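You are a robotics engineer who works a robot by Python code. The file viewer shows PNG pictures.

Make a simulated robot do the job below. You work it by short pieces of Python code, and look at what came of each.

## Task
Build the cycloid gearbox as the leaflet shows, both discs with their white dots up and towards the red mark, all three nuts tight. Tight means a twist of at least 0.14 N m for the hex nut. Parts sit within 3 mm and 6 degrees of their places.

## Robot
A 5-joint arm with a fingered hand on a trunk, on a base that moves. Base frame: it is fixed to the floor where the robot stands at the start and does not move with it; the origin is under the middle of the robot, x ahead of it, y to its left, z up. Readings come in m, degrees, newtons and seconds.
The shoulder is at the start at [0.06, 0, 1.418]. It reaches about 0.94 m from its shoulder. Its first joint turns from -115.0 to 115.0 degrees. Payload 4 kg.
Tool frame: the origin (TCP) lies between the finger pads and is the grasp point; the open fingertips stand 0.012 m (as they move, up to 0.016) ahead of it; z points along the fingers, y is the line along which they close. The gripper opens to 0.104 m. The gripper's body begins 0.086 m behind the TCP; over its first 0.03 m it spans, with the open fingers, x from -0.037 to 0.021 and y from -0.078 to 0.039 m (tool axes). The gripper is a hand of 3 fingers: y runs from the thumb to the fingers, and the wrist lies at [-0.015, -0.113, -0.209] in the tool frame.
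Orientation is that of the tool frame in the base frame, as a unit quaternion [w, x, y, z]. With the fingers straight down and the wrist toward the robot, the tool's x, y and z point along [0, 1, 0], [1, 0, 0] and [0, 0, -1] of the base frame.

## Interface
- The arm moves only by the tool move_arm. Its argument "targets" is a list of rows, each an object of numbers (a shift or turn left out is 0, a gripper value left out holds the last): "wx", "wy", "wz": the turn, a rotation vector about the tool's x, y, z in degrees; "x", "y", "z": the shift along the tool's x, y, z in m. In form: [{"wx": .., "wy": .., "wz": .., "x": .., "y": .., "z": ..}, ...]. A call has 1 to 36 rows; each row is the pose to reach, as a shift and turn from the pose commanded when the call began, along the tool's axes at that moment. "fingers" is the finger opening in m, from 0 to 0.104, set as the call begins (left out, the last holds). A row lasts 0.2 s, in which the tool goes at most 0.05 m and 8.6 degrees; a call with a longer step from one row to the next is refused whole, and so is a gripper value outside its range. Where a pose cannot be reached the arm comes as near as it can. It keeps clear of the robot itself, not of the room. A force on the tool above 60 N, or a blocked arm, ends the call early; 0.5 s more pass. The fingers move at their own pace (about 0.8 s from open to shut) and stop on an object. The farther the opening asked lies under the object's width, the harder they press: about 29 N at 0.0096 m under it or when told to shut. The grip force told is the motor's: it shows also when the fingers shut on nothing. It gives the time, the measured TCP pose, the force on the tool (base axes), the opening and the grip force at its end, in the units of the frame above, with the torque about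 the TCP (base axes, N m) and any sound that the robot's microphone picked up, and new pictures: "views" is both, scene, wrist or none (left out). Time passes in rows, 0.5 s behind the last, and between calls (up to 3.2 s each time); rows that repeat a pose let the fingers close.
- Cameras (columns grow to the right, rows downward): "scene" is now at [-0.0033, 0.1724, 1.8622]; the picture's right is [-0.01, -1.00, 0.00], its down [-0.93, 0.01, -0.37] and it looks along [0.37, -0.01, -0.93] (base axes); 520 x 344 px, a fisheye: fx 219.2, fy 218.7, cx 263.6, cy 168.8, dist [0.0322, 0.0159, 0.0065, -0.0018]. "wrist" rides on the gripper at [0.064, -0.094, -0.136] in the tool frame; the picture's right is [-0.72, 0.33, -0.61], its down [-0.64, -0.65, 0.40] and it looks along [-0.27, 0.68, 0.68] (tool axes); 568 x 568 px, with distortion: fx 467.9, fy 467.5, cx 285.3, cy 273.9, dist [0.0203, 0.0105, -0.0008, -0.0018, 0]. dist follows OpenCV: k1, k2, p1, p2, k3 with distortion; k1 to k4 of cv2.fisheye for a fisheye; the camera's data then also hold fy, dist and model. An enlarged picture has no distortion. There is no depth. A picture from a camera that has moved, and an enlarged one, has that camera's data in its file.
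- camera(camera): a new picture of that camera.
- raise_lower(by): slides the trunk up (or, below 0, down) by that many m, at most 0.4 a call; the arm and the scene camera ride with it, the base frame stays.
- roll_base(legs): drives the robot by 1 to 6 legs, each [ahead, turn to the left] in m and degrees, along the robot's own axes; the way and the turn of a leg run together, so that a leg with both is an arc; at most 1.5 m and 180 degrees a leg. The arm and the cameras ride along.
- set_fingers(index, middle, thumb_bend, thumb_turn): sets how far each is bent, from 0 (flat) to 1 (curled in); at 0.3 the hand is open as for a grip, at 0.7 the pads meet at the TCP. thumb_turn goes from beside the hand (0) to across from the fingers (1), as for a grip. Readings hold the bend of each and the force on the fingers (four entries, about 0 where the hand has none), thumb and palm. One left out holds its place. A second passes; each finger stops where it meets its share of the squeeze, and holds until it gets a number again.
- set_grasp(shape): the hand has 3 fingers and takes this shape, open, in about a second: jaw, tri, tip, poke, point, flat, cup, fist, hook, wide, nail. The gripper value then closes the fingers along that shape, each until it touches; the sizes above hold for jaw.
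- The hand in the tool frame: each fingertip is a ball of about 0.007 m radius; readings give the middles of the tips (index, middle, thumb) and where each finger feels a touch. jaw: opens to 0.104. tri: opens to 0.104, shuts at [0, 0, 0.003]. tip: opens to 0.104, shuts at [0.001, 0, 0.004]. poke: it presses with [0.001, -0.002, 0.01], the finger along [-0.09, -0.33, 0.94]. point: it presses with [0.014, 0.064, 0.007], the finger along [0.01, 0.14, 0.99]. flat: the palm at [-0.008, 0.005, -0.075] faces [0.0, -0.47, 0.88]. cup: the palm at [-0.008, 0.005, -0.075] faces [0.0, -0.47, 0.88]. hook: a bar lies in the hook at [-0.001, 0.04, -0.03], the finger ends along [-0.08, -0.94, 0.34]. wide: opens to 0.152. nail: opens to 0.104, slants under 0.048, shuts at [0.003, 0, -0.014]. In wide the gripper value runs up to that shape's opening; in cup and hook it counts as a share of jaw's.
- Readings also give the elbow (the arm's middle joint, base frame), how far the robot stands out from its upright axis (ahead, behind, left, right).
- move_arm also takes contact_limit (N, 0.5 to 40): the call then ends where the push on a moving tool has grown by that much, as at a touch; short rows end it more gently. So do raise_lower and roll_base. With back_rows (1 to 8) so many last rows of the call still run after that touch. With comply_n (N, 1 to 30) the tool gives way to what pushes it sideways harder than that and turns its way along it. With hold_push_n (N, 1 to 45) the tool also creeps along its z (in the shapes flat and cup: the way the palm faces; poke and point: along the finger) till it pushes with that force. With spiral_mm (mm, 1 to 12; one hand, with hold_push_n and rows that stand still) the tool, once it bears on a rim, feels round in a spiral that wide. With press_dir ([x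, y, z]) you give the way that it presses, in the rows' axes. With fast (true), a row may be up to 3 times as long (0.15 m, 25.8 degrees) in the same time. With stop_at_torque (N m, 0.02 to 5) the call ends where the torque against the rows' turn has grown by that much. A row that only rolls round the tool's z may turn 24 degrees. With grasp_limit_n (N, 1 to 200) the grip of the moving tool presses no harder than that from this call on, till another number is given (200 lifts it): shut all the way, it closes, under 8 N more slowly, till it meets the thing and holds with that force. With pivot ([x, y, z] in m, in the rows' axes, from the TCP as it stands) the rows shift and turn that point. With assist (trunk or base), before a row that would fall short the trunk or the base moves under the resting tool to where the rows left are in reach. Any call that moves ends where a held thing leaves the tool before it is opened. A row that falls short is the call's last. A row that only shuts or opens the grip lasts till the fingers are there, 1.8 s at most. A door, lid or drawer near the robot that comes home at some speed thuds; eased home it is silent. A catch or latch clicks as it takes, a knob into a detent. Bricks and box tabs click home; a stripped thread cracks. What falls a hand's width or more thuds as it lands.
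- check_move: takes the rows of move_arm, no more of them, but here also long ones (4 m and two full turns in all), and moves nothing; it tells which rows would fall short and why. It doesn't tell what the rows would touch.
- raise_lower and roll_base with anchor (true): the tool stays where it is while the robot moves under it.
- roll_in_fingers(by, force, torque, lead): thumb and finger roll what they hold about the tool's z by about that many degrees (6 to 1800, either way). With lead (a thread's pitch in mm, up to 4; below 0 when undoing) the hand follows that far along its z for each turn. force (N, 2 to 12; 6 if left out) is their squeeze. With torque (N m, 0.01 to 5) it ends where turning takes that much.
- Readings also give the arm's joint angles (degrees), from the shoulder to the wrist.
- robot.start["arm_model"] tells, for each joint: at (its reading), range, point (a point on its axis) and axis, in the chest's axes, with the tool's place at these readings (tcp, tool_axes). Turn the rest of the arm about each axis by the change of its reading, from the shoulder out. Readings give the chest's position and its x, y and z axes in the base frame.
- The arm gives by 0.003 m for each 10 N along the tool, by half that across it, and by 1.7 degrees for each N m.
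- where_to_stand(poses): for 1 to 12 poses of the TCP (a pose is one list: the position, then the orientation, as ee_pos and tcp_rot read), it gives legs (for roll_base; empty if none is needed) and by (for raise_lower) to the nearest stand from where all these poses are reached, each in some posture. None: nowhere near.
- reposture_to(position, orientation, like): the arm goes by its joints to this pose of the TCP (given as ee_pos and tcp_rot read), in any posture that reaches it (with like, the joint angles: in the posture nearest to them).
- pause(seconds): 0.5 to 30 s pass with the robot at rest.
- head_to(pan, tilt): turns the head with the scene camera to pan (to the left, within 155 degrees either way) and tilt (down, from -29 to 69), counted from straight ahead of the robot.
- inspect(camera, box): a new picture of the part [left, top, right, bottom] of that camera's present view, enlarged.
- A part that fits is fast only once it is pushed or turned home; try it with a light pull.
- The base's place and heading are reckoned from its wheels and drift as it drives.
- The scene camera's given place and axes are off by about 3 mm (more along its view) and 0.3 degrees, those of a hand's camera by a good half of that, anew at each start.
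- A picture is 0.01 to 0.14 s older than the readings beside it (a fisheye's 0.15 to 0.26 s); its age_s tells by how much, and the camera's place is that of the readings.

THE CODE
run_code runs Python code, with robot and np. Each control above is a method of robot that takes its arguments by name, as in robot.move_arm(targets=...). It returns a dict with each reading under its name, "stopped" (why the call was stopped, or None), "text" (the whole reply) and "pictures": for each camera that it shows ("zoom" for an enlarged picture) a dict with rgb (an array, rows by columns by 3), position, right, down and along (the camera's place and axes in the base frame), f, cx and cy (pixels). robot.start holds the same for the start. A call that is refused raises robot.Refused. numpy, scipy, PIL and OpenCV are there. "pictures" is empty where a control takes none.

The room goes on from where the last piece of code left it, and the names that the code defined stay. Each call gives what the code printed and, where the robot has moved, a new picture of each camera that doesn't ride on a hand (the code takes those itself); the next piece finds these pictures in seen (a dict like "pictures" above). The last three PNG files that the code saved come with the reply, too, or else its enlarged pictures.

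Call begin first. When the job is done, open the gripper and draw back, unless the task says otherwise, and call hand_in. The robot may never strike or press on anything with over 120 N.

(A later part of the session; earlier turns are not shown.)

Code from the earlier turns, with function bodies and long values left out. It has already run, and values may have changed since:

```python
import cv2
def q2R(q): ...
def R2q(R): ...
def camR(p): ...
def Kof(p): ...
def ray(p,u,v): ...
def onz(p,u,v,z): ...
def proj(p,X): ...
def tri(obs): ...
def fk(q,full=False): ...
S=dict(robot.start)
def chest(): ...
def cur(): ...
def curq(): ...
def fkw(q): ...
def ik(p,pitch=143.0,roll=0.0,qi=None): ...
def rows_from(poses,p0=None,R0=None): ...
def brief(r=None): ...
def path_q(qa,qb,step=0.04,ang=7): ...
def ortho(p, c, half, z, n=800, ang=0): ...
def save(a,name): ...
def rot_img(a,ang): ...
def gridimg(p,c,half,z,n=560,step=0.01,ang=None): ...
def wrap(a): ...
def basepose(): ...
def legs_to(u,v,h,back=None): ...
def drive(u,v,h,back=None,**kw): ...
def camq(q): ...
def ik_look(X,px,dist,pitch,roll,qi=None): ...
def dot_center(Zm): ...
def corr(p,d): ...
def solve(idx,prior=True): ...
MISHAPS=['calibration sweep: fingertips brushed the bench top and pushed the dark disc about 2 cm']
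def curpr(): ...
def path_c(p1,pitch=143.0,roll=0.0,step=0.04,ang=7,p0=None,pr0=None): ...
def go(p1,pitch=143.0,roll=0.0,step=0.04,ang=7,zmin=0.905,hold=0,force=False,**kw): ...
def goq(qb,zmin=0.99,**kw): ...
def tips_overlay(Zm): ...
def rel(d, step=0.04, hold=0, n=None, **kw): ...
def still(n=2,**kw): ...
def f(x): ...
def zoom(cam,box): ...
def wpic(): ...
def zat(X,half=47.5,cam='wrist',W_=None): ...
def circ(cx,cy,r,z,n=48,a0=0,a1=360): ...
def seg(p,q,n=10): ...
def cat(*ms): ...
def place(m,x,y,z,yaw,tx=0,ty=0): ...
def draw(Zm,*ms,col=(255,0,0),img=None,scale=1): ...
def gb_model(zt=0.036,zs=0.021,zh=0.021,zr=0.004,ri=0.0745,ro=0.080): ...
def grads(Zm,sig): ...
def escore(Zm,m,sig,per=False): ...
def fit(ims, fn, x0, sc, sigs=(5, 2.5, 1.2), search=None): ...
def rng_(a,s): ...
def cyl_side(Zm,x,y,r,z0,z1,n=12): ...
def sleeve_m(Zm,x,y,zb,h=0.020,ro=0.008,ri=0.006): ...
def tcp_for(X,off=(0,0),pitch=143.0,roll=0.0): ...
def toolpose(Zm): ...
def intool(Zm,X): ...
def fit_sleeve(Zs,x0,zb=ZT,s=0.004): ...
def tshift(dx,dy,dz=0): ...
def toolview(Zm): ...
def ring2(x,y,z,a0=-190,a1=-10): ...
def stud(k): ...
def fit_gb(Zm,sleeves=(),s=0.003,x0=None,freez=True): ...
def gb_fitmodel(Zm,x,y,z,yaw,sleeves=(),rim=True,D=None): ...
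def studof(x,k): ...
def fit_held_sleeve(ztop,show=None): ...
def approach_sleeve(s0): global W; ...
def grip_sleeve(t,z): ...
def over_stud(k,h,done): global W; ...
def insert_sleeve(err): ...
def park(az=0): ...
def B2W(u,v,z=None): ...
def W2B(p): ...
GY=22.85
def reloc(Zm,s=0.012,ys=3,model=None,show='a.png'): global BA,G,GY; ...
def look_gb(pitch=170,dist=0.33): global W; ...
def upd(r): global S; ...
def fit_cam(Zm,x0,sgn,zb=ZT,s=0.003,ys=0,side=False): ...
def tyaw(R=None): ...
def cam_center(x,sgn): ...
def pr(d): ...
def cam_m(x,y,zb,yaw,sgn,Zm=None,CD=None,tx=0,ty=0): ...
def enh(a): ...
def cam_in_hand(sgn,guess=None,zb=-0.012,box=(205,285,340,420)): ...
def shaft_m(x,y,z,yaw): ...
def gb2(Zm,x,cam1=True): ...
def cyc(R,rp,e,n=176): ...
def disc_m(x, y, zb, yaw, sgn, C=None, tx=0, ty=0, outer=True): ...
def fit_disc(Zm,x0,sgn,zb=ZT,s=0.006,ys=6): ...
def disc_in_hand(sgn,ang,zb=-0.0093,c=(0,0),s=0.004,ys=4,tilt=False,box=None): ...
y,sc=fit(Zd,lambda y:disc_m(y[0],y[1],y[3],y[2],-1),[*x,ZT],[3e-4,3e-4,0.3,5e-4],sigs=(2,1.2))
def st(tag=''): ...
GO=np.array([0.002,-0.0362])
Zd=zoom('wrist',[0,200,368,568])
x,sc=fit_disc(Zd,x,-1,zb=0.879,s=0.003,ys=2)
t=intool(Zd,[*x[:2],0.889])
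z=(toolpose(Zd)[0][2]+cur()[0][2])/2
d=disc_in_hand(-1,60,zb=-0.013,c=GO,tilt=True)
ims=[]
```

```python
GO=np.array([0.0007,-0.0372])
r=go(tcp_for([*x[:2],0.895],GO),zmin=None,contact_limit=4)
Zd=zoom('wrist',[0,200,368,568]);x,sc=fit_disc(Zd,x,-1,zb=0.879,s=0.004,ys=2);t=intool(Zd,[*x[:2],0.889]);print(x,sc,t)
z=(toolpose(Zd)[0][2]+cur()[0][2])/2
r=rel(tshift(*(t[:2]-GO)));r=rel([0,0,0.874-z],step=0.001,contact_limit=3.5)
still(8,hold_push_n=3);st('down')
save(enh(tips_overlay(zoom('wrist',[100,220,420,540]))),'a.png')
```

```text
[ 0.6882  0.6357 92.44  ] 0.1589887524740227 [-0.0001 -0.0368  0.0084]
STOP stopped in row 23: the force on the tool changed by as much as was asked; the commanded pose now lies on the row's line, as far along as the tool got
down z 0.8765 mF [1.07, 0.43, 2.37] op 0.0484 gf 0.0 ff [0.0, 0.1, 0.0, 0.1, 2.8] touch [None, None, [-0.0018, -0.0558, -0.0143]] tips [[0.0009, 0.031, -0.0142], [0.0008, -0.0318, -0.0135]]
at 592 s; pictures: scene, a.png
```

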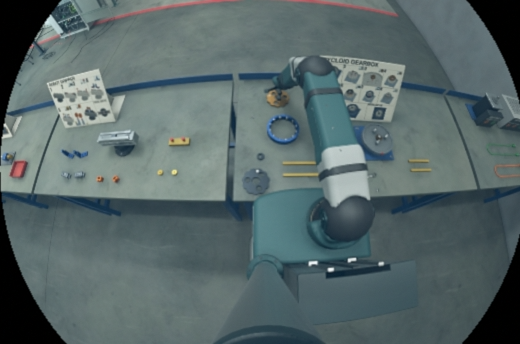

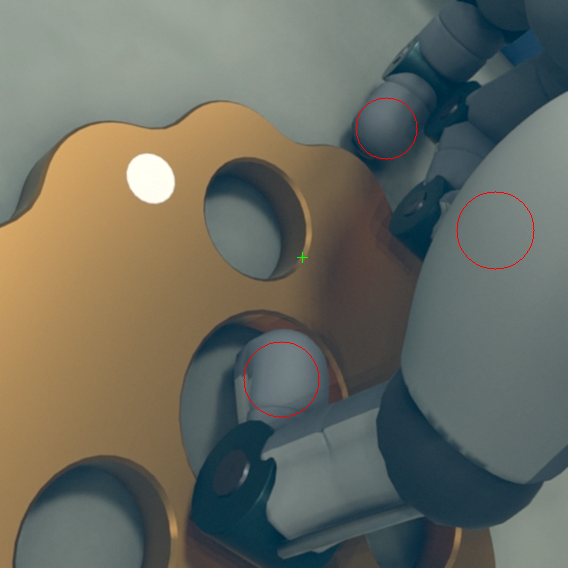

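```python
r=rel([0,0,0.002]);r=rel(tshift(0,0.018),step=0.002,contact_limit=10);brief()
r=rel(tshift(0,-0.002));r=rel([0,0,0.03],step=0.005)
x0=x.copy();x0[:2]+=tshift(0,0.014)[:2]
GO=np.array([0.0007,0.0362])
r=go(tcp_for([*x0[:2],0.905],GO),zmin=None,contact_limit=4);brief()
W=wpic();Zd=zat([*x0[:2],0.889],170);x,sc=fit_disc(Zd,x0,-1,zb=0.879,s=0.007,ys=6);t=intool(Zd,[*x[:2],0.889]);print(x,sc,t,W2B(x[:2]),x[2]-GY)
save(draw(Zd,disc_m(x[0],x[1],0.879,x[2],-1),img=enh(Zd['rgb'])),'a.png');save(W['rgb'],'b.png')
```

```text
t 594.3 stop None p [0.7358, 0.6635, 0.8748] F [-2.0, -1.5, 0.5] T [0.03, 0.01, 0.01] open 0.0477 gf 0.1 q [-7.4 76.1 64.4  2.8 -0.3] base [0.0777, 0.2646, 23.4] cz 1.2895
t 600.0 stop None p [0.668, 0.6229, 0.9028] F [-0.3, -0.2, 0.1] T [0.02, -0.01, 0.01] open 0.0483 gf 0.1 q [-7.4 62.9 89.8 -9.5 -0.3] base [0.0777, 0.2646, 23.4] cz 1.2895
[ 0.6984  0.6431 92.0847] 0.19826298077024004 [0.0011 0.037  0.0138] [0.9122 0.3144] 68.64524703280681
at 600 s; pictures: scene, a.png, b.png
```

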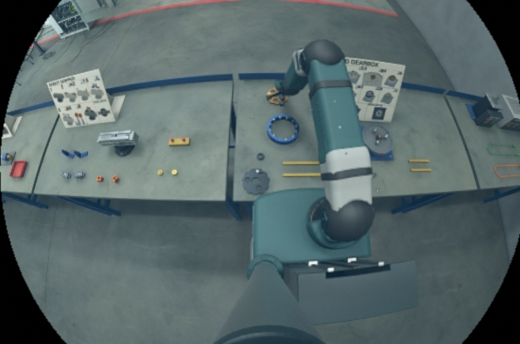

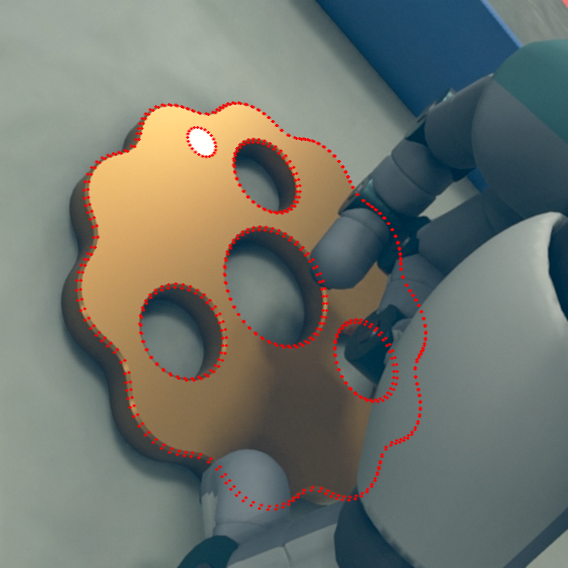

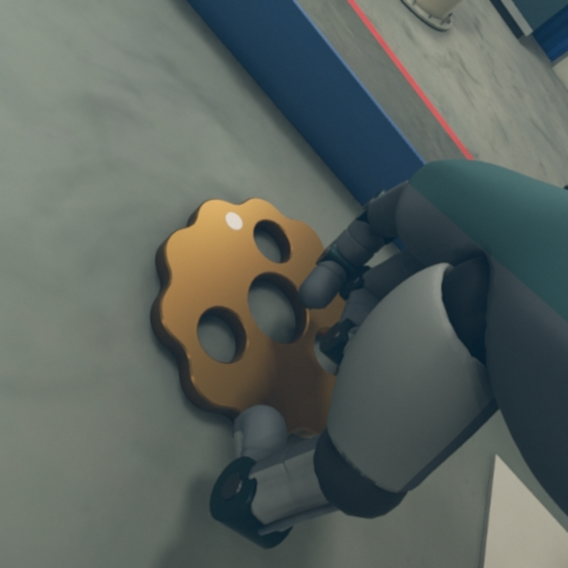

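```python
GO=np.array([0.0007,0.0388])
z=(toolpose(Zd)[0][2]+cur()[0][2])/2
r=rel(tshift(*(t[:2]-GO)));r=rel([0,0,0.873-z],step=0.001,contact_limit=3.5)
still(8,hold_push_n=3);st('down')
save(enh(tips_overlay(zoom('wrist',[130,200,450,520]))),'a.png')
```

```text
down z 0.8739 mF [-0.02, -0.57, 2.99] op 0.048 gf 0.2 ff [1.0, 0.0, 0.0, 0.0, 1.4] touch [[0.0042, 0.0277, -0.0056], None, [-0.0017, -0.0276, -0.006]] tips [[0.0009, 0.031, -0.0142], [0.0013, -0.0319, -0.014]]
at 608 s; pictures: scene, a.png
```

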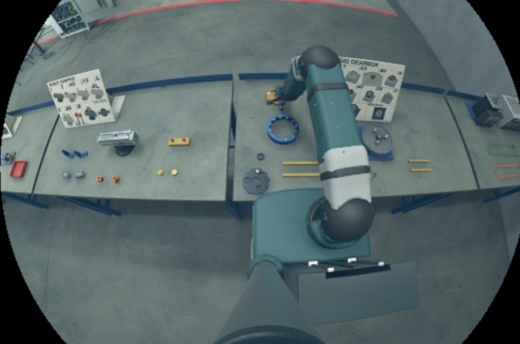

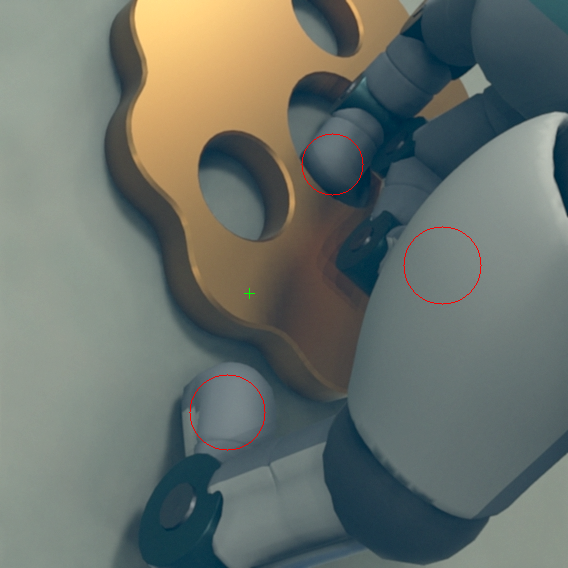

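```python
still(10,fingers=0.0,grasp_limit_n=16,hold_push_n=3);st('shut')
for i in range(9):
    r=rel([0,0,0.001],hold=3);st('up%d'%i)
    if r['stopped'] or S['opening']<0.026: break
def disc_in_hand(sgn,ang,zb=-0.0093,c=(0,0),s=0.004,ys=4,tilt=False,box=None):
    box=box or ([60,190,420,550] if abs(c[1])<0.02 else ([20,220,368,568] if c[1]<0 else [140,130,450,440]))
    Zm=zoom('wrist',box);T=toolview(Zm)
    x,sc=fit_disc(T,[c[0],-c[1],ang-90],sgn,zb,s,ys);ex=(zb,0,0)
    if tilt:
        y,sc=fit(T,lambda y:disc_m(y[0],y[1],y[3],y[2],sgn,None,y[4],y[5]),[*x,zb,0,0],[3e-4,3e-4,0.3,5e-4,0.5,0.5],sigs=(3.5,2.5,1.5,1.0));x=y[:3];ex=y[3:]
    im=draw(T,disc_m(x[0],x[1],ex[0],x[2],sgn,None,ex[1],ex[2]),img=enh(T['rgb']))
    d=dict(c=np.array([x[0],-x[1]]),ang=wrap(x[2]+90),sc=sc,im=im,T=T,zb=ex[0],tilt=np.array(ex[1:]))
    print('disc c',np.round(d['c']*1000,2),'ang %.2f sc %.2f zb %.2f'%(d['ang'],sc,ex[0]*1000),'tilt',np.round(ex[1:],2));return d
d=disc_in_hand(-1,61,zb=0.003,c=(0,0.036),tilt=True);save(d['im'],'a.png')
```

```text
shut z 0.8728 mF [0.78, -0.49, 2.27] op 0.0363 gf 16.0 ff [13.0, 0.0, 0.0, 0.0, 12.4] touch [[-0.0008, 0.0223, -0.0122], None, [0.0076, -0.0184, -0.0087]] tips [[0.0017, 0.0268, -0.0141], [0.0025, -0.0224, -0.0153]]
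up0 z 0.8731 mF [0.24, 0.69, 0.89] op 0.0361 gf 15.9 ff [12.5, 0.0, 0.1, 0.0, 11.7] touch [[0.0002, 0.0225, -0.0117], None, [0.0066, -0.0174, -0.0081]] tips [[0.0017, 0.0268, -0.0141], [0.0025, -0.0224, -0.0153]]
up1 z 0.8733 mF [0.51, 0.08, -1.75] op 0.0358 gf 15.9 ff [12.0, 0.0, 0.1, 0.0, 11.7] touch [[-0.0002, 0.0213, -0.0113], None, [0.0074, -0.0175, -0.0089]] tips [[0.0017, 0.0268, -0.0141], [0.0025, -0.0224, -0.0153]]
up2 z 0.8741 mF [-0.22, 1.06, -2.41] op 0.0354 gf 16.0 ff [12.0, 0.1, 0.0, 0.0, 11.6] touch [[0.0003, 0.0214, -0.0116], None, [0.0063, -0.0181, -0.0095]] tips [[0.0017, 0.0268, -0.0141], [0.0025, -0.0224, -0.0153]]
up3 z 0.8745 mF [-0.18, 0.39, -4.04] op 0.0354 gf 16.4 ff [11.6, 0.0, 0.0, 0.0, 11.6] touch [[0.0005, 0.0208, -0.0122], None, [0.0072, -0.0176, -0.0087]] tips [[0.0017, 0.0268, -0.0141], [0.0024, -0.023, -0.0138]]
up4 z 0.8749 mF [0.09, 0.06, -4.79] op 0.0348 gf 15.8 ff [11.7, 0.1, 0.0, 0.0, 11.5] touch [[0.0011, 0.0216, -0.0119], None, [0.007, -0.0183, -0.0082]] tips [[0.0017, 0.0268, -0.0141], [0.0024, -0.023, -0.0138]]
up5 z 0.877 mF [0.29, 0.72, -4.26] op 0.035 gf 16.0 ff [12.6, 0.1, 0.1, 0.0, 11.7] touch [[0.0009, 0.0217, -0.0126], None, [0.0081, -0.0175, -0.0094]] tips [[0.0017, 0.0268, -0.0141], [0.0029, -0.0231, -0.0149]]
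up6 z 0.8775 mF [0.04, 0.06, -4.74] op 0.035 gf 15.3 ff [12.2, 0.0, 0.0, 0.0, 11.9] touch [[0.0004, 0.0217, -0.0134], None, [0.0083, -0.018, -0.0098]] tips [[0.0017, 0.0268, -0.0141], [0.0029, -0.0231, -0.0149]]
up7 z 0.878 mF [-0.02, -0.26, -5.04] op 0.035 gf 15.7 ff [11.9, 0.0, 0.1, 0.0, 11.2] touch [[0.0016, 0.0222, -0.0131], None, [0.0072, -0.0166, -0.0082]] tips [[0.0017, 0.0268, -0.0141], [0.0029, -0.0231, -0.0149]]
up8 z 0.8794 mF [0.15, 0.08, -5.24] op 0.0349 gf 16.2 ff [12.0, 0.0, 0.1, 0.0, 11.3] touch [[0.0012, 0.022, -0.0129], None, [0.0086, -0.0172, -0.0091]] tips [[0.0017, 0.0268, -0.0141], [0.0014, -0.0232, -0.0147]]
disc c [-0.44 39.47] ang 59.16 sc 0.18 zb 2.98 tilt [ 2.05 -0.57]
at 619 s; pictures: scene, a.png
```

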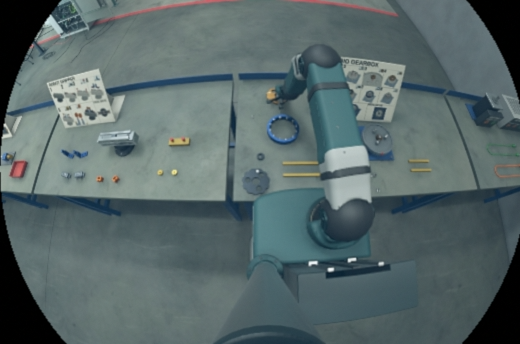

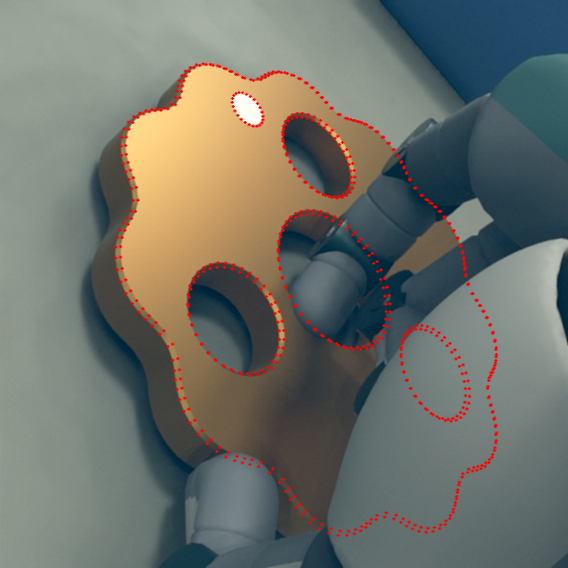

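```python
r=rel([0,0,0.006],step=0.001,hold=4);st('up')
d=disc_in_hand(-1,59,zb=0.003,c=d['c'],tilt=True,s=0.002,ys=2)
for i in range(2):
    upd(robot.pause(seconds=6));st('wait');print(S['torque'])
    d=disc_in_hand(-1,59,zb=d['zb'],c=d['c'],tilt=True,s=0.002,ys=2)
save(d['im'],'a.png')
```

```text
STOP stopped in row 6: the held thing left the tool; the commanded pose is now the measured one
up z 0.8851 mF None op 0.0126 gf 0.0 ff [0.0, 0.0, 0.0, 0.1, 0.1] touch None tips [[0.003, 0.0113, -0.014], [0.0017, -0.015, -0.0151]]
disc c [ 1.84 29.33] ang 56.39 sc 0.08 zb -3.11 tilt [-2.81 -2.8 ]
wait z 0.8851 mF [-0.05, 0.07, -0.07] op 0.0002 gf 16.0 ff [0.1, 0.0, 0.2, 0.0, 0.0] touch None tips [[0.0041, 0.0028, -0.0142], [0.0019, -0.0074, -0.0148]]
[0.02, -0.02, -0.01]
disc c [ 0.34 38.61] ang 56.43 sc 0.17 zb -6.65 tilt [-0.2   0.13]
wait z 0.8851 mF [0.0, 0.04, 0.05] op 0.0002 gf 15.7 ff [0.0, 0.1, 0.1, 0.0, 0.0] touch None tips [[0.0041, 0.0028, -0.0142], [0.0019, -0.0074, -0.0148]]
[-0.02, 0.0, 0.0]
disc c [ 0.38 38.6 ] ang 56.43 sc 0.17 zb -6.66 tilt [-0.19  0.13]
at 633 s; pictures: scene, a.png
```

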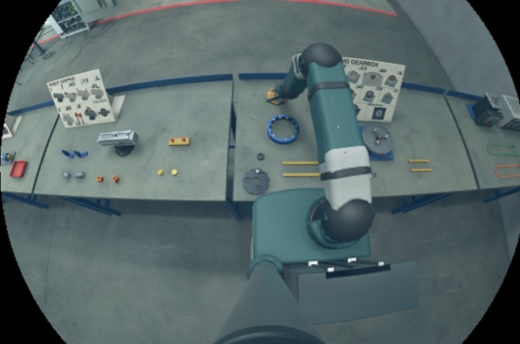

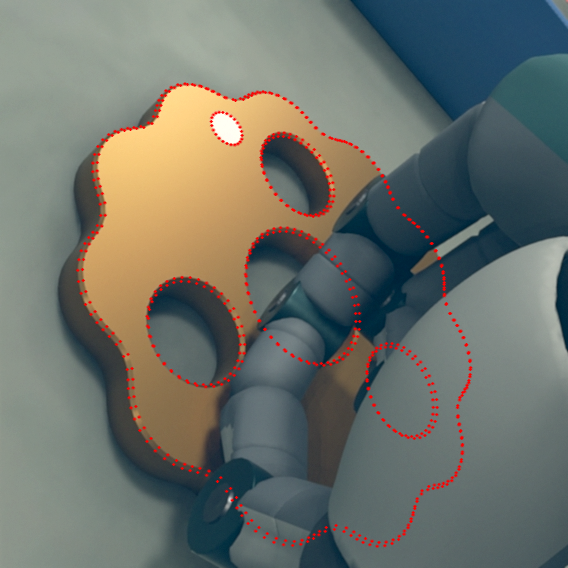

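```python
MISHAPS.append('orange disc slipped from the fingers several times while first lifted (fell about 5 mm back on the bench once)')
r=rel([0,0,0.045],step=0.01)
upd(robot.set_grasp(shape='wide'));still(4,fingers=0.126)
GO=np.array([-0.002,0.0])
x0=x.copy();x0[2]-=5
r=go(tcp_for([*x0[:2],0.915],GO),zmin=0.90,contact_limit=4)
Zd=zoom('wrist',[0,130,438,568]);x,sc=fit_disc(Zd,x0,-1,zb=0.8795,s=0.006,ys=4);t=intool(Zd,[*x[:2],0.889]);print(x,sc,t,x[2]-tyaw())
z=(toolpose(Zd)[0][2]+cur()[0][2])/2
r=rel(tshift(*(t[:2]-GO)));r=rel([0,0,0.890-z],step=0.003,contact_limit=4)
still(4,fingers=0.119);st('pre')
for i in range(8):
    r=rel([0,0,-0.0007],hold=3);st('dn')
    if S.get('touch') and max(S['finger forces'])>0.8: break
d=disc_in_hand(-1,56,zb=-0.007,tilt=True);save(d['im'],'a.png')
```

```text
[ 0.7003  0.6429 87.0399] 0.20206221489994003 [-0.0051 -0.0007  0.0258] 56.27446315775539
pre z 0.8913 mF [0.0, 0.04, -0.21] op 0.1197 gf 0.1 ff [0.0, 0.0, 0.1, 0.0, 0.1] touch None tips [[0.0056, 0.0673, -0.0013], [-0.0003, -0.0665, -0.0031]]
dn z 0.8881 mF [0.02, -0.26, 0.23] op 0.1196 gf 0.0 ff [0.1, 0.1, 0.0, 0.0, 0.0] touch None tips [[0.0056, 0.0673, -0.0013], [-0.0003, -0.0665, -0.0031]]
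dn z 0.8877 mF [0.01, 0.13, -0.12] op 0.1196 gf 0.0 ff [0.0, 0.0, 0.0, 0.0, 0.0] touch None tips [[0.0056, 0.0673, -0.0013], [-0.0003, -0.0665, -0.0031]]
dn z 0.8877 mF [0.31, -0.37, 0.24] op 0.1196 gf 0.1 ff [0.0, 0.1, 0.0, 0.0, 0.0] touch None tips [[0.0056, 0.0673, -0.0013], [-0.0003, -0.0665, -0.0031]]
dn z 0.8863 mF [0.0, 0.0, 0.62] op 0.1196 gf 0.0 ff [0.0, 0.5, 0.0, 0.0, 0.1] touch [None, [-0.0082, 0.0704, 0.006], None] tips [[0.0056, 0.0673, -0.0013], [-0.0003, -0.0665, -0.0031]]
dn z 0.8874 mF [0.01, 0.08, 0.52] op 0.1196 gf 0.1 ff [0.0, 0.1, 0.0, 0.1, 0.0] touch None tips [[0.0056, 0.0673, -0.0013], [-0.0003, -0.0665, -0.0031]]
dn z 0.887 mF [-0.26, -0.33, 1.41] op 0.1198 gf 0.1 ff [0.0, 2.0, 0.1, 0.0, 0.1] touch [None, [-0.01, 0.0701, 0.0069], None] tips [[0.0056, 0.0673, -0.0013], [-0.0003, -0.0665, -0.0031]]
disc c [-1.79  1.48] ang 56.30 sc 0.18 zb -7.54 tilt [0.37 0.17]
at 650 s; pictures: scene, a.png
```

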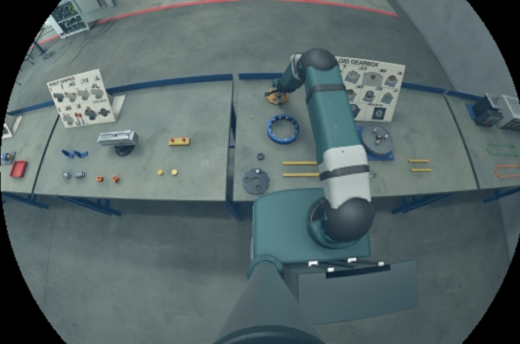

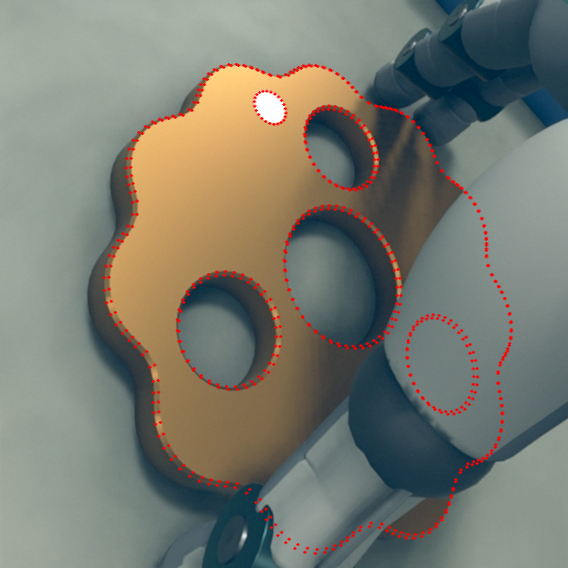

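```python
def lean(dpitch,dz=0,hold=1):
    p0,Rm=cur();pi,ro=curpr();q,_=ik(p0,pi,ro);R0=fkw(q)[1];p=p0+[0,0,dz];q,_=ik(p,pi+dpitch,ro,q)
    return upd(robot.move_arm(targets=rows_from([(p,fkw(q)[1])]*(1+hold),p0,R0)))
lean(-0.6,0.0017);st('lean')
still(8,fingers=0.085,grasp_limit_n=12);st('shut');print(S['fingertips'],S['bend'])
d=disc_in_hand(-1,56,zb=-0.009,tilt=True);a=d['im']
b=enh(zoom('wrist',[260,220,380,340])['rgb'])
save(np.hstack([a,b]),'a.png')
```

```text
lean z 0.8869 mF None op 0.1198 gf 0.1 ff [0.0, 0.0, 0.1, 0.0, 0.0] touch None tips [[0.0056, 0.0673, -0.0013], [-0.0003, -0.0665, -0.0031]]
shut z 0.8908 mF [0.73, 0.38, 4.15] op 0.1037 gf 11.7 ff [8.2, 5.3, 0.1, 0.0, 13.0] touch [[0.004, 0.0543, 0.0027], [-0.0089, 0.0542, 0.0042], [-0.0011, -0.0544, 0.0011]] tips [[0.0071, 0.0588, 0.0032], [-0.001, -0.0591, 0.0027]]
[[0.0071, 0.0588, 0.0032], [-0.013, 0.0586, 0.0039], [-0.001, -0.0591, 0.0027]] [0.3, 0.31, 0.3, 0.97]
disc c [-1.36 -0.35] ang 56.37 sc 0.18 zb -11.77 tilt [0.93 0.06]
at 653 s; pictures: scene, a.png
```

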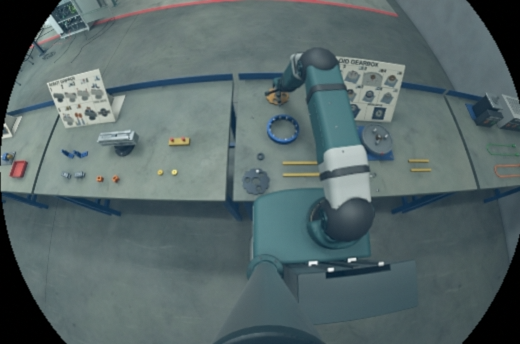

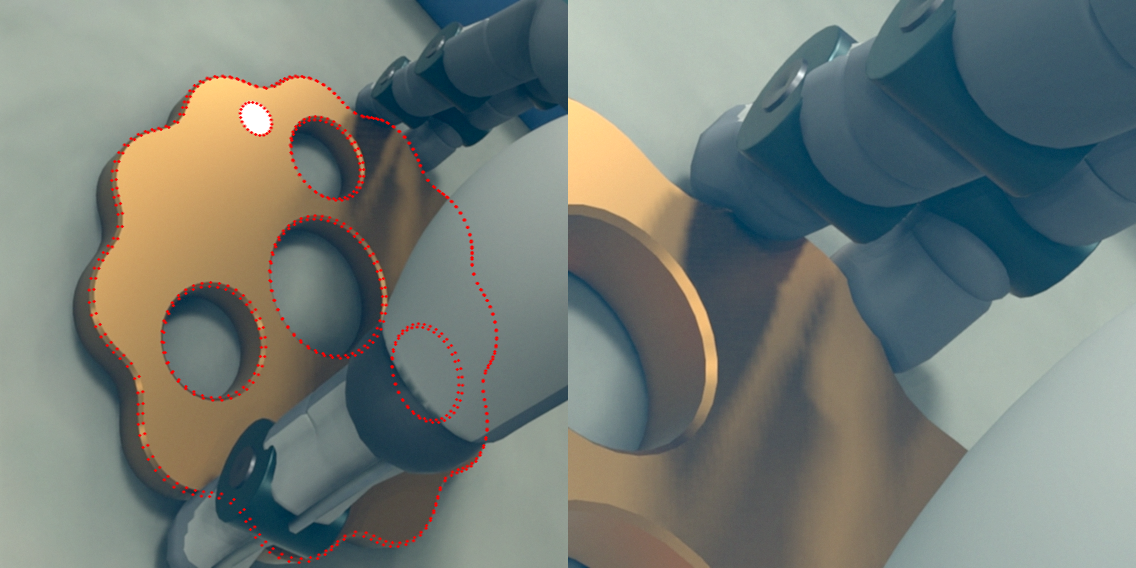

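```python
for i in range(10):
    r=rel([0,0,0.001],hold=2);st('up%d'%i)
    if r['stopped'] or S['opening']<0.099: break
d=disc_in_hand(-1,56,zb=-0.012,tilt=True);save(d['im'],'a.png')
```

```text
up0 z 0.8908 mF [0.89, 0.05, 6.06] op 0.1037 gf 12.1 ff [8.2, 5.6, 0.0, 0.0, 13.1] touch [[0.0049, 0.0542, 0.002], [-0.0093, 0.0539, 0.0037], [-0.0008, -0.0543, 0.0009]] tips [[0.0052, 0.0594, 0.0027], [-0.001, -0.0591, 0.0027]]
up1 z 0.891 mF [2.08, -1.06, 4.82] op 0.1037 gf 11.9 ff [8.1, 5.9, 0.0, 0.0, 12.8] touch [[0.0041, 0.055, 0.0031], [-0.0085, 0.0542, 0.0039], [-0.0007, -0.0541, 0.0013]] tips [[0.0052, 0.0594, 0.0027], [-0.001, -0.0591, 0.0027]]
up2 z 0.8909 mF [2.5, -0.67, 2.26] op 0.1039 gf 12.4 ff [8.9, 6.4, 0.1, 0.0, 13.2] touch [[0.0039, 0.0548, 0.0019], [-0.0097, 0.0557, 0.0031], [-0.0013, -0.0531, 0.0012]] tips [[0.0052, 0.0594, 0.0027], [-0.001, -0.0591, 0.0027]]
up3 z 0.8908 mF [2.27, 1.06, 0.95] op 0.1039 gf 11.8 ff [9.1, 6.3, 0.1, 0.0, 12.9] touch [[0.0035, 0.0545, 0.0021], [-0.0084, 0.0556, 0.0027], [0.0005, -0.0538, 0.0008]] tips [[0.0068, 0.0593, 0.0022], [-0.0001, -0.0589, 0.0017]]
up4 z 0.891 mF [0.91, -0.08, -0.47] op 0.1039 gf 12.4 ff [8.6, 6.2, 0.1, 0.0, 13.4] touch [[0.0038, 0.0556, 0.0029], [-0.009, 0.0555, 0.0028], [-0.0004, -0.0529, 0.0014]] tips [[0.0058, 0.0591, 0.0024], [-0.0001, -0.0589, 0.0017]]
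up5 z 0.8911 mF [0.75, 0.16, -1.76] op 0.1038 gf 11.7 ff [8.9, 5.9, 0.0, 0.0, 13.4] touch [[0.004, 0.0551, 0.0032], [-0.0101, 0.0554, 0.003], [0.0005, -0.0541, 0.0008]] tips [[0.0058, 0.0591, 0.0024], [-0.0001, -0.0589, 0.0017]]
up6 z 0.8919 mF [0.48, 0.38, -4.17] op 0.1038 gf 12.3 ff [8.7, 6.4, 0.0, 0.0, 13.1] touch [[0.0036, 0.0546, 0.0031], [-0.0076, 0.0552, 0.0032], [-0.001, -0.0547, 0.0018]] tips [[0.0069, 0.0586, 0.0033], [-0.001, -0.0591, 0.0019]]
up7 z 0.8925 mF [-0.07, -0.5, -6.04] op 0.1038 gf 12.2 ff [8.5, 6.5, 0.0, 0.1, 12.7] touch [[0.0045, 0.0545, 0.0029], [-0.0077, 0.0536, 0.0031], [-0.0011, -0.0532, 0.0032]] tips [[0.0061, 0.058, 0.0031], [-0.001, -0.0591, 0.0019]]
up8 z 0.896 mF [0.13, 0.35, -3.66] op 0.0995 gf 12.1 ff [8.0, 5.8, 0.1, 0.1, 9.6] touch [[0.004, 0.0542, 0.0031], [-0.0076, 0.0541, 0.0045], [0.0, -0.0537, 0.0058]] tips [[0.0056, 0.0572, 0.0027], [0.0002, -0.0582, 0.0017]]
up9 z 0.8971 mF [1.62, 1.74, 1.83] op 0.0995 gf 12.4 ff [7.8, 5.6, 0.0, 0.1, 9.7] touch [[0.004, 0.0535, 0.0027], [-0.0077, 0.0536, 0.0041], [-0.0006, -0.0545, 0.0056]] tips [[0.0056, 0.0572, 0.0027], [0.0, -0.0568, 0.002]]
disc c [-0.77 -1.34] ang 56.21 sc 0.18 zb -15.69 tilt [-2.12  0.12]
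at 660 s; pictures: scene, a.png
```

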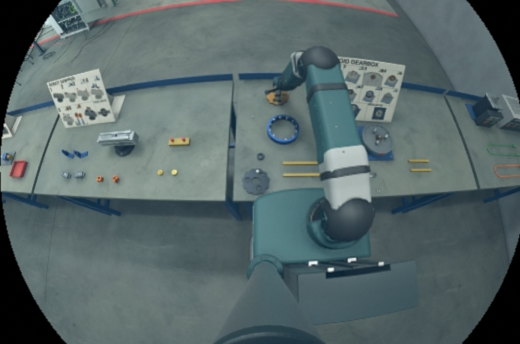

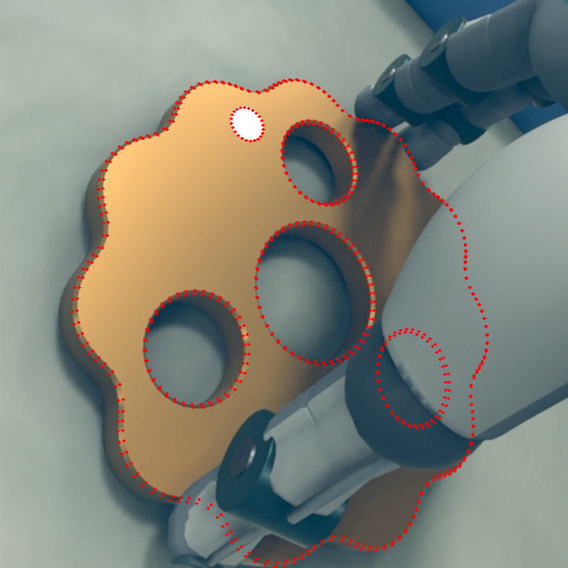

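```python
r=rel([0,0,-0.004],step=0.001);still(4,fingers=0.126);r=rel([0,0,0.06],step=0.01)
r=go(B2W(0.72,0.30,1.10),zmin=0.93)
c,C=chest();qb=np.array([-15,25,95,-70,90.]);p,R=fkw(qb);print(W2B(p),R[:,0])
r=goq(qb);brief()
upd(robot.head_to(pan=0,tilt=30))
def sideview(n=420,half=0.11):
    Sc=robot.camera(camera='scene')['pictures']['scene'];p,R=cur()
    Zm=zat(p+R@[0,0,-0.04],62,'scene',Sc)
    g=(np.arange(n)-(n-1)/2)*(2*half/n);Y,Zz=np.meshgrid(g,g*0.6-0.04)
    Y,Zz=np.meshgrid(g,(np.arange(int(n*0.6))-(n*0.6-1)/2)*(2*half/n)-0.04)
    X=p+Y[...,None]*R[:,1]+Zz[...,None]*R[:,2]
    uv=proj(Zm,X.reshape(-1,3)).reshape(*Y.shape,2).astype(np.float32)
    im=enh(cv2.remap(Zm['rgb'],uv[...,0],uv[...,1],cv2.INTER_CUBIC))
    for f in (S['fingertips'][0],S['fingertips'][2]):
        cv2.circle(im,(int(round(f[1]/(2*half)*n+(n-1)/2)),int(round((f[2]+0.04)/(2*half)*n+(n*0.6-1)/2))),int(0.007/(2*half)*n),(255,0,0),1)
    return im
save(sideview(800),'a.png')
```

```text
[0.8992 0.4208 1.5988] [-0.5044 -0.3976  0.7665]
t 671.2 stop None p [0.6449, 0.7391, 1.5965] F [0.2, -0.2, 1.3] T [-0.01, 0.03, 0.03] open 0.1266 gf 0.0 q [-15.   25.5  94.4 -69.6  89.9] base [0.0777, 0.2646, 23.4] cz 1.2895
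at 673 s; pictures: scene, a.png
```

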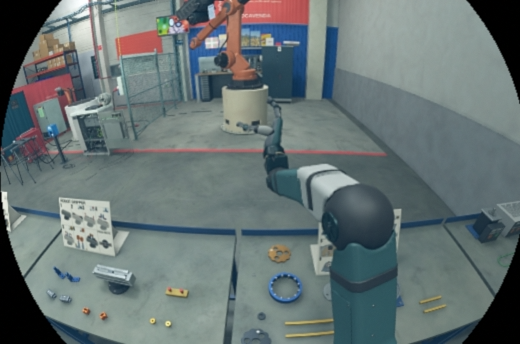

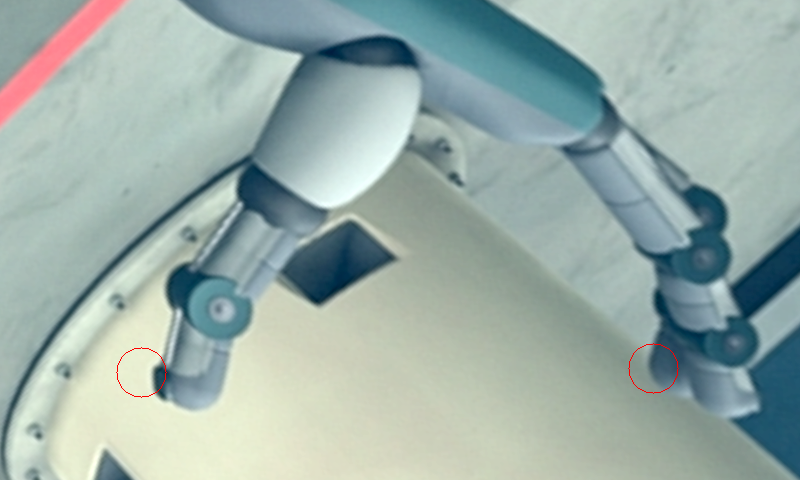

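```python
qb=np.array([-12,25,88,-105,90.]);p,R=fkw(qb);print(W2B(p),R[:,0])
r=goq(qb);brief()
upd(robot.head_to(pan=0,tilt=5))
ims=[];lab=[]
for sh,ops in (('wide',(0.146,0.125,0.106)),('jaw',(0.102,0.077,0.04)),('nail',(0.102,0.077,0.06,0.04,0.013)),('tip',(0.077,))):
    upd(robot.set_grasp(shape=sh))
    for op in ops:
        still(4,fingers=op);im=sideview(500);cv2.putText(im,'%s %.3f'%(sh,op),(180,290),0,0.6,(255,255,0),2);ims.append(im);print(sh,op,S['fingertips'][0],S['fingertips'][2],S['bend'])
save(np.vstack([np.hstack(ims[i:i+3]) for i in (0,3)]),'a.png');save(np.vstack([np.hstack(ims[i:i+3]) for i in (6,9)]),'b.png')
```

```text
[0.7736 0.3587 1.7123] [-0.8088 -0.5714  0.1393]
t 674.5 stop None p [0.5526, 0.6253, 1.7126] F [0.3, -0.3, 1.6] T [0.0, 0.01, -0.03] open 0.1266 gf 0.0 q [ -11.8   24.5   88.6 -105.1   90.4] base [0.0777, 0.2646, 23.4] cz 1.2895
wide 0.146 [0.006, 0.0794, -0.0109] [0.0007, -0.0813, -0.0135] [0.17, 0.18, 0.0, 1.0]
wide 0.125 [0.006, 0.0691, -0.0027] [-0.0001, -0.0696, -0.0039] [0.25, 0.24, 0.0, 1.0]
wide 0.106 [0.006, 0.0555, 0.0035] [-0.0011, -0.0608, 0.0011] [0.32, 0.29, 0.27, 0.99]
jaw 0.102 [0.0053, 0.0524, 0.0048] [-0.0007, -0.0591, 0.0019] [0.33, 0.31, 0.17, 0.99]
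jaw 0.077 [0.0057, 0.0455, 0.0042] [-0.0004, -0.0458, 0.0026] [0.41, 0.41, 0.4, 0.99]
jaw 0.04 [0.0061, 0.0267, 0.0041] [0.0001, -0.0277, 0.0027] [0.55, 0.55, 0.55, 1.0]
nail 0.102 [-0.0003, 0.0555, 0.0032] [0.0004, -0.0578, 0.0018] [0.31, 0.93, 0.35, 0.97]
nail 0.077 [0.0005, 0.0452, 0.0036] [0.0001, -0.0467, 0.003] [0.4, 0.93, 0.41, 0.99]
nail 0.06 [-0.0002, 0.0368, -0.0053] [-0.0003, -0.0368, -0.0061] [0.51, 0.93, 0.38, 1.0]
nail 0.04 [0.0013, 0.027, -0.0139] [0.0012, -0.0278, -0.0153] [0.64, 0.93, 0.43, 1.0]
nail 0.013 [0.0023, 0.0136, -0.0127] [0.0025, -0.014, -0.0152] [0.73, 0.93, 0.5, 1.0]
tip 0.077 [0.0005, 0.0455, 0.0037] [0.0, -0.0473, 0.002] [0.41, 0.93, 0.39, 0.99]
at 705 s; pictures: scene, a.png, b.png
```

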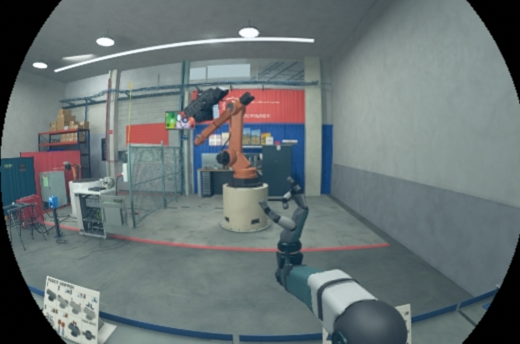

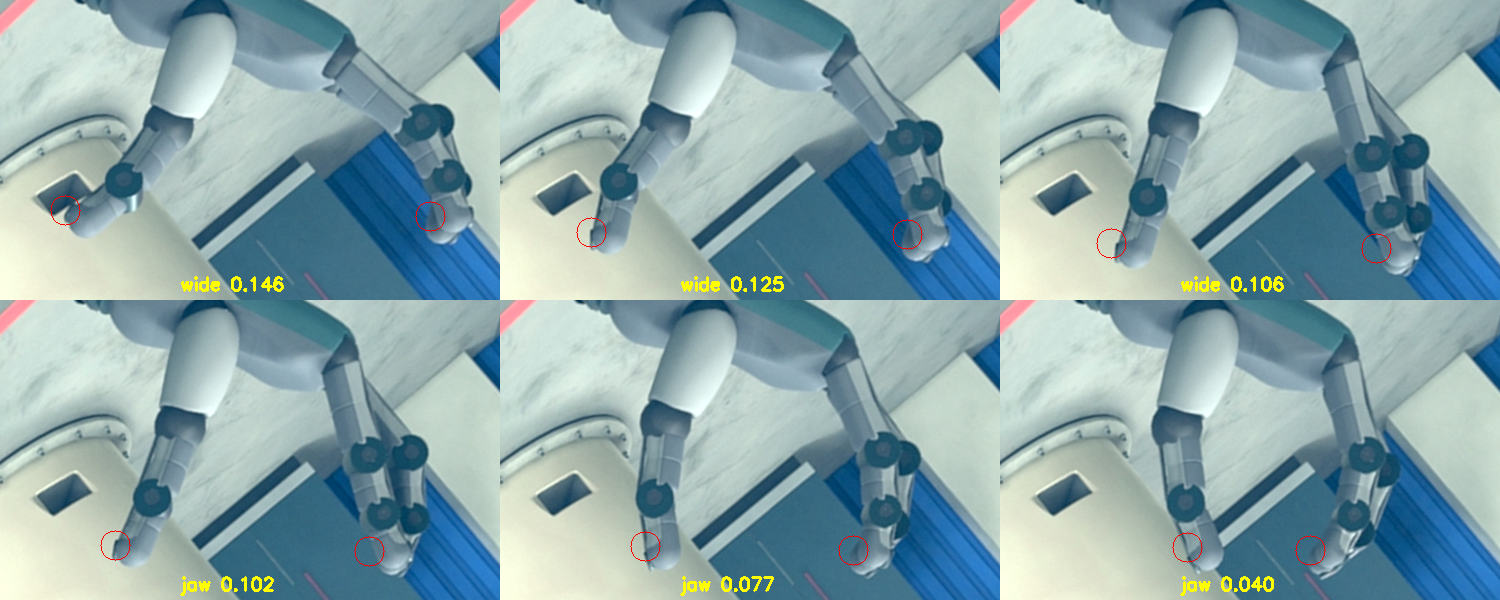

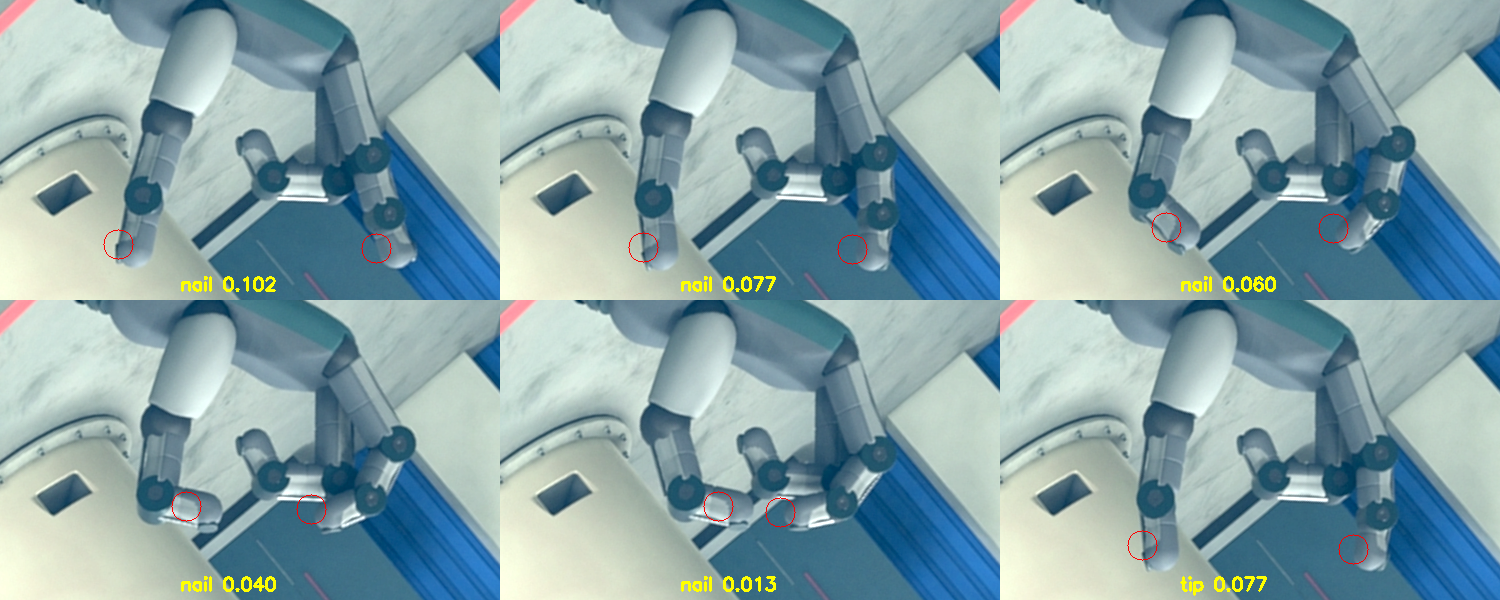

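```python
upd(robot.head_to(pan=0,tilt=68))
upd(robot.set_grasp(shape='poke'))
r=goq([-15,25,95,-70,60]);r=goq([-10,30,110,0,0])
r=go(B2W(0.74,0.30,1.05),zmin=0.99)
r=go(B2W(0.89,0.30,0.98),zmin=0.95);brief()
def find_disc(x0,sgn,zb=0.8795,s=0.008,ys=8,half=170,show='a.png'):
    global W
    W=wpic();Zd=zat([*x0[:2],zb+0.01],half);x,sc=fit_disc(Zd,x0,sgn,zb=zb,s=s,ys=ys)
    print('disc',W2B(x[:2]),'dot %.1f sc %.2f'%(wrap(x[2]-GY),sc))
    if show: save(draw(Zd,disc_m(x[0],x[1],zb,x[2],sgn),img=enh(Zd['rgb'])),show)
    return x,sc,Zd
x,sc,Zd=find_disc(x,-1)
```

```text
t 717.3 stop None p [0.6838, 0.6245, 0.977] F [0.1, -0.7, -0.5] T [0.01, -0.01, -0.02] open 0.0001 gf 0.1 q [-6.7 54.1 91.3 -2.1 -0.1] base [0.0777, 0.2646, 23.4] cz 1.2895
disc [0.9102 0.3134] dot 63.4 sc 0.26
at 717 s; pictures: scene, a.png
```

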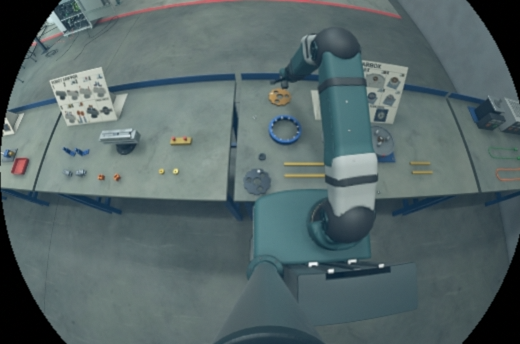

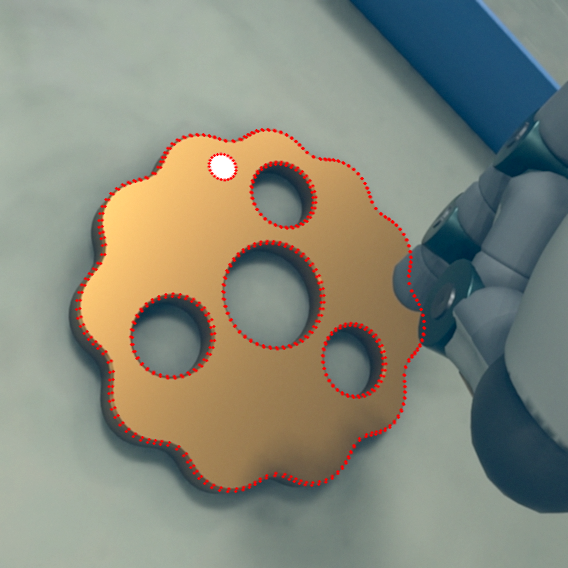

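```python
def uv(a): return np.array([np.cos(np.radians(a)),np.sin(np.radians(a))])
def drag_plan(c,ha,rot,cc=0.042,rh=0.034,gap=0.0042):
    # hole at world heading ha; turn by rot; returns fingertip path and the end centre
    n=max(4,int(abs(rot)/3));pts=[];c=np.array(c,float);sg=np.sign(rot)
    for i in range(n+1):
        a=ha+rot*i/n;tdir=uv(a+90*sg);pts.append(c+rh*uv(a)+gap*tdir)
        if i<n: c=c+uv(a+rot/n/2+90*sg)*np.radians(abs(rot)/n)*cc**2/rh
    return np.array(pts),c
def relpath(ds,hold=0,**kw):
    p0,Rm=cur();pi,ro=curpr();q,_=ik(p0,pi,ro);R0=fkw(q)[1];ps=[]
    for d_ in ds:
        p=p0+np.array(d_);q,ok=ik(p,pi,ro,q);ps.append((p,fkw(q)[1]))
    r=upd(robot.move_arm(targets=rows_from(ps+[ps[-1]]*hold,p0,R0),**kw))
    if r['stopped']: print('STOP',r['stopped'])
    return r
def drag_turn(x,sgn,k,rot,cc=0.042,pitch=138,zb=0.8795):
    ha=x[2]+(-30,90,210)[k];pts,cend=drag_plan(x[:2],ha,rot,cc);print('ends at',W2B(cend))
    tipc=np.array(S['fingertips'][0]);h0=x[:2]+0.034*uv(ha)
    go(tcp_for([*h0,zb+0.035],tipc,pitch),pitch,zmin=None)
    Zd=zoom('wrist',[40,150,440,550]);x2,sc=fit_disc(Zd,x,sgn,zb=zb,s=0.003,ys=2);assert sc>0.12,sc
    pt,Rt=toolpose(Zd);tp=pt+Rt@np.array(S['fingertips'][0]);h0=x2[:2]+0.034*uv(ha)
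    rel([*(h0-tp[:2]),0]);r=rel([0,0,zb+0.0070-tp[2]],step=0.0015,contact_limit=3.5);st('in hole')
    if r['stopped']: rel([0,0,0.0007])
    else: rel([0,0,0.0007])
    h0=x[:2]+0.034*uv(ha)
    relpath([[*(p-h0),0] for p in pts],hold=1,contact_limit=12);st('dragged')
    back=-0.003*uv(ha+rot+90*np.sign(rot));rel([*back,0]);rel([0,0,0.03],step=0.006);
    go(np.r_[cend-0.02*uv(tyaw()),0.975],143,zmin=None)
    return np.r_[cend,x[2]+rot]
x0=drag_turn(x,-1,1,45)
x,sc,Zd=find_disc(x0,-1,s=0.012,ys=14)
```

```text
ends at [0.9073 0.2738]
in hole z 0.8911 mF None op 0.0001 gf 0.0 ff [0.7, 0.0, 0.1, 0.0, 0.1] touch [[0.0046, 0.004, 0.0106], None, None] tips [[0.0023, -0.001, 0.0039], [0.0066, -0.0029, -0.0412]]
dragged z 0.8907 mF None op 0.0001 gf 0.1 ff [2.4, 0.0, 0.0, 0.0, 0.0] touch [[-0.0015, 0.0055, 0.0043], None, None] tips [[0.0022, -0.0001, 0.0034], [0.0066, -0.0029, -0.0412]]
disc [0.9133 0.2704] dot 100.9 sc 0.22
at 730 s; pictures: scene, a.png
```

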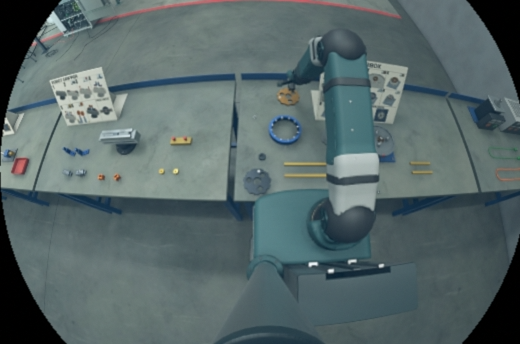

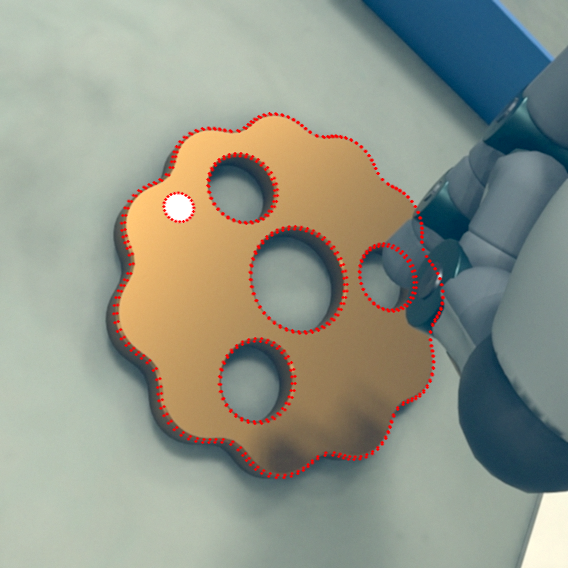

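```python
x0=drag_turn(x,-1,2,57,cc=0.047)
x,sc,Zd=find_disc(x0,-1,s=0.012,ys=14);print(tyaw()-GY)
```

```text
ends at [0.9352 0.3284]
in hole z 0.8911 mF None op 0.0001 gf 0.1 ff [0.1, 0.0, 0.0, 0.0, 0.0] touch None tips [[0.0025, 0.0011, 0.0028], [0.0066, -0.0029, -0.0412]]
dragged z 0.8918 mF None op 0.0001 gf 0.1 ff [1.6, 0.1, 0.0, 0.1, 0.0] touch [[0.0068, 0.001, 0.0032], None, None] tips [[0.0024, 0.0022, 0.003], [0.0066, -0.0029, -0.0412]]
disc [0.9376 0.3255] dot 159.8 sc 0.25
8.150850675847959
at 744 s; pictures: scene, a.png
```

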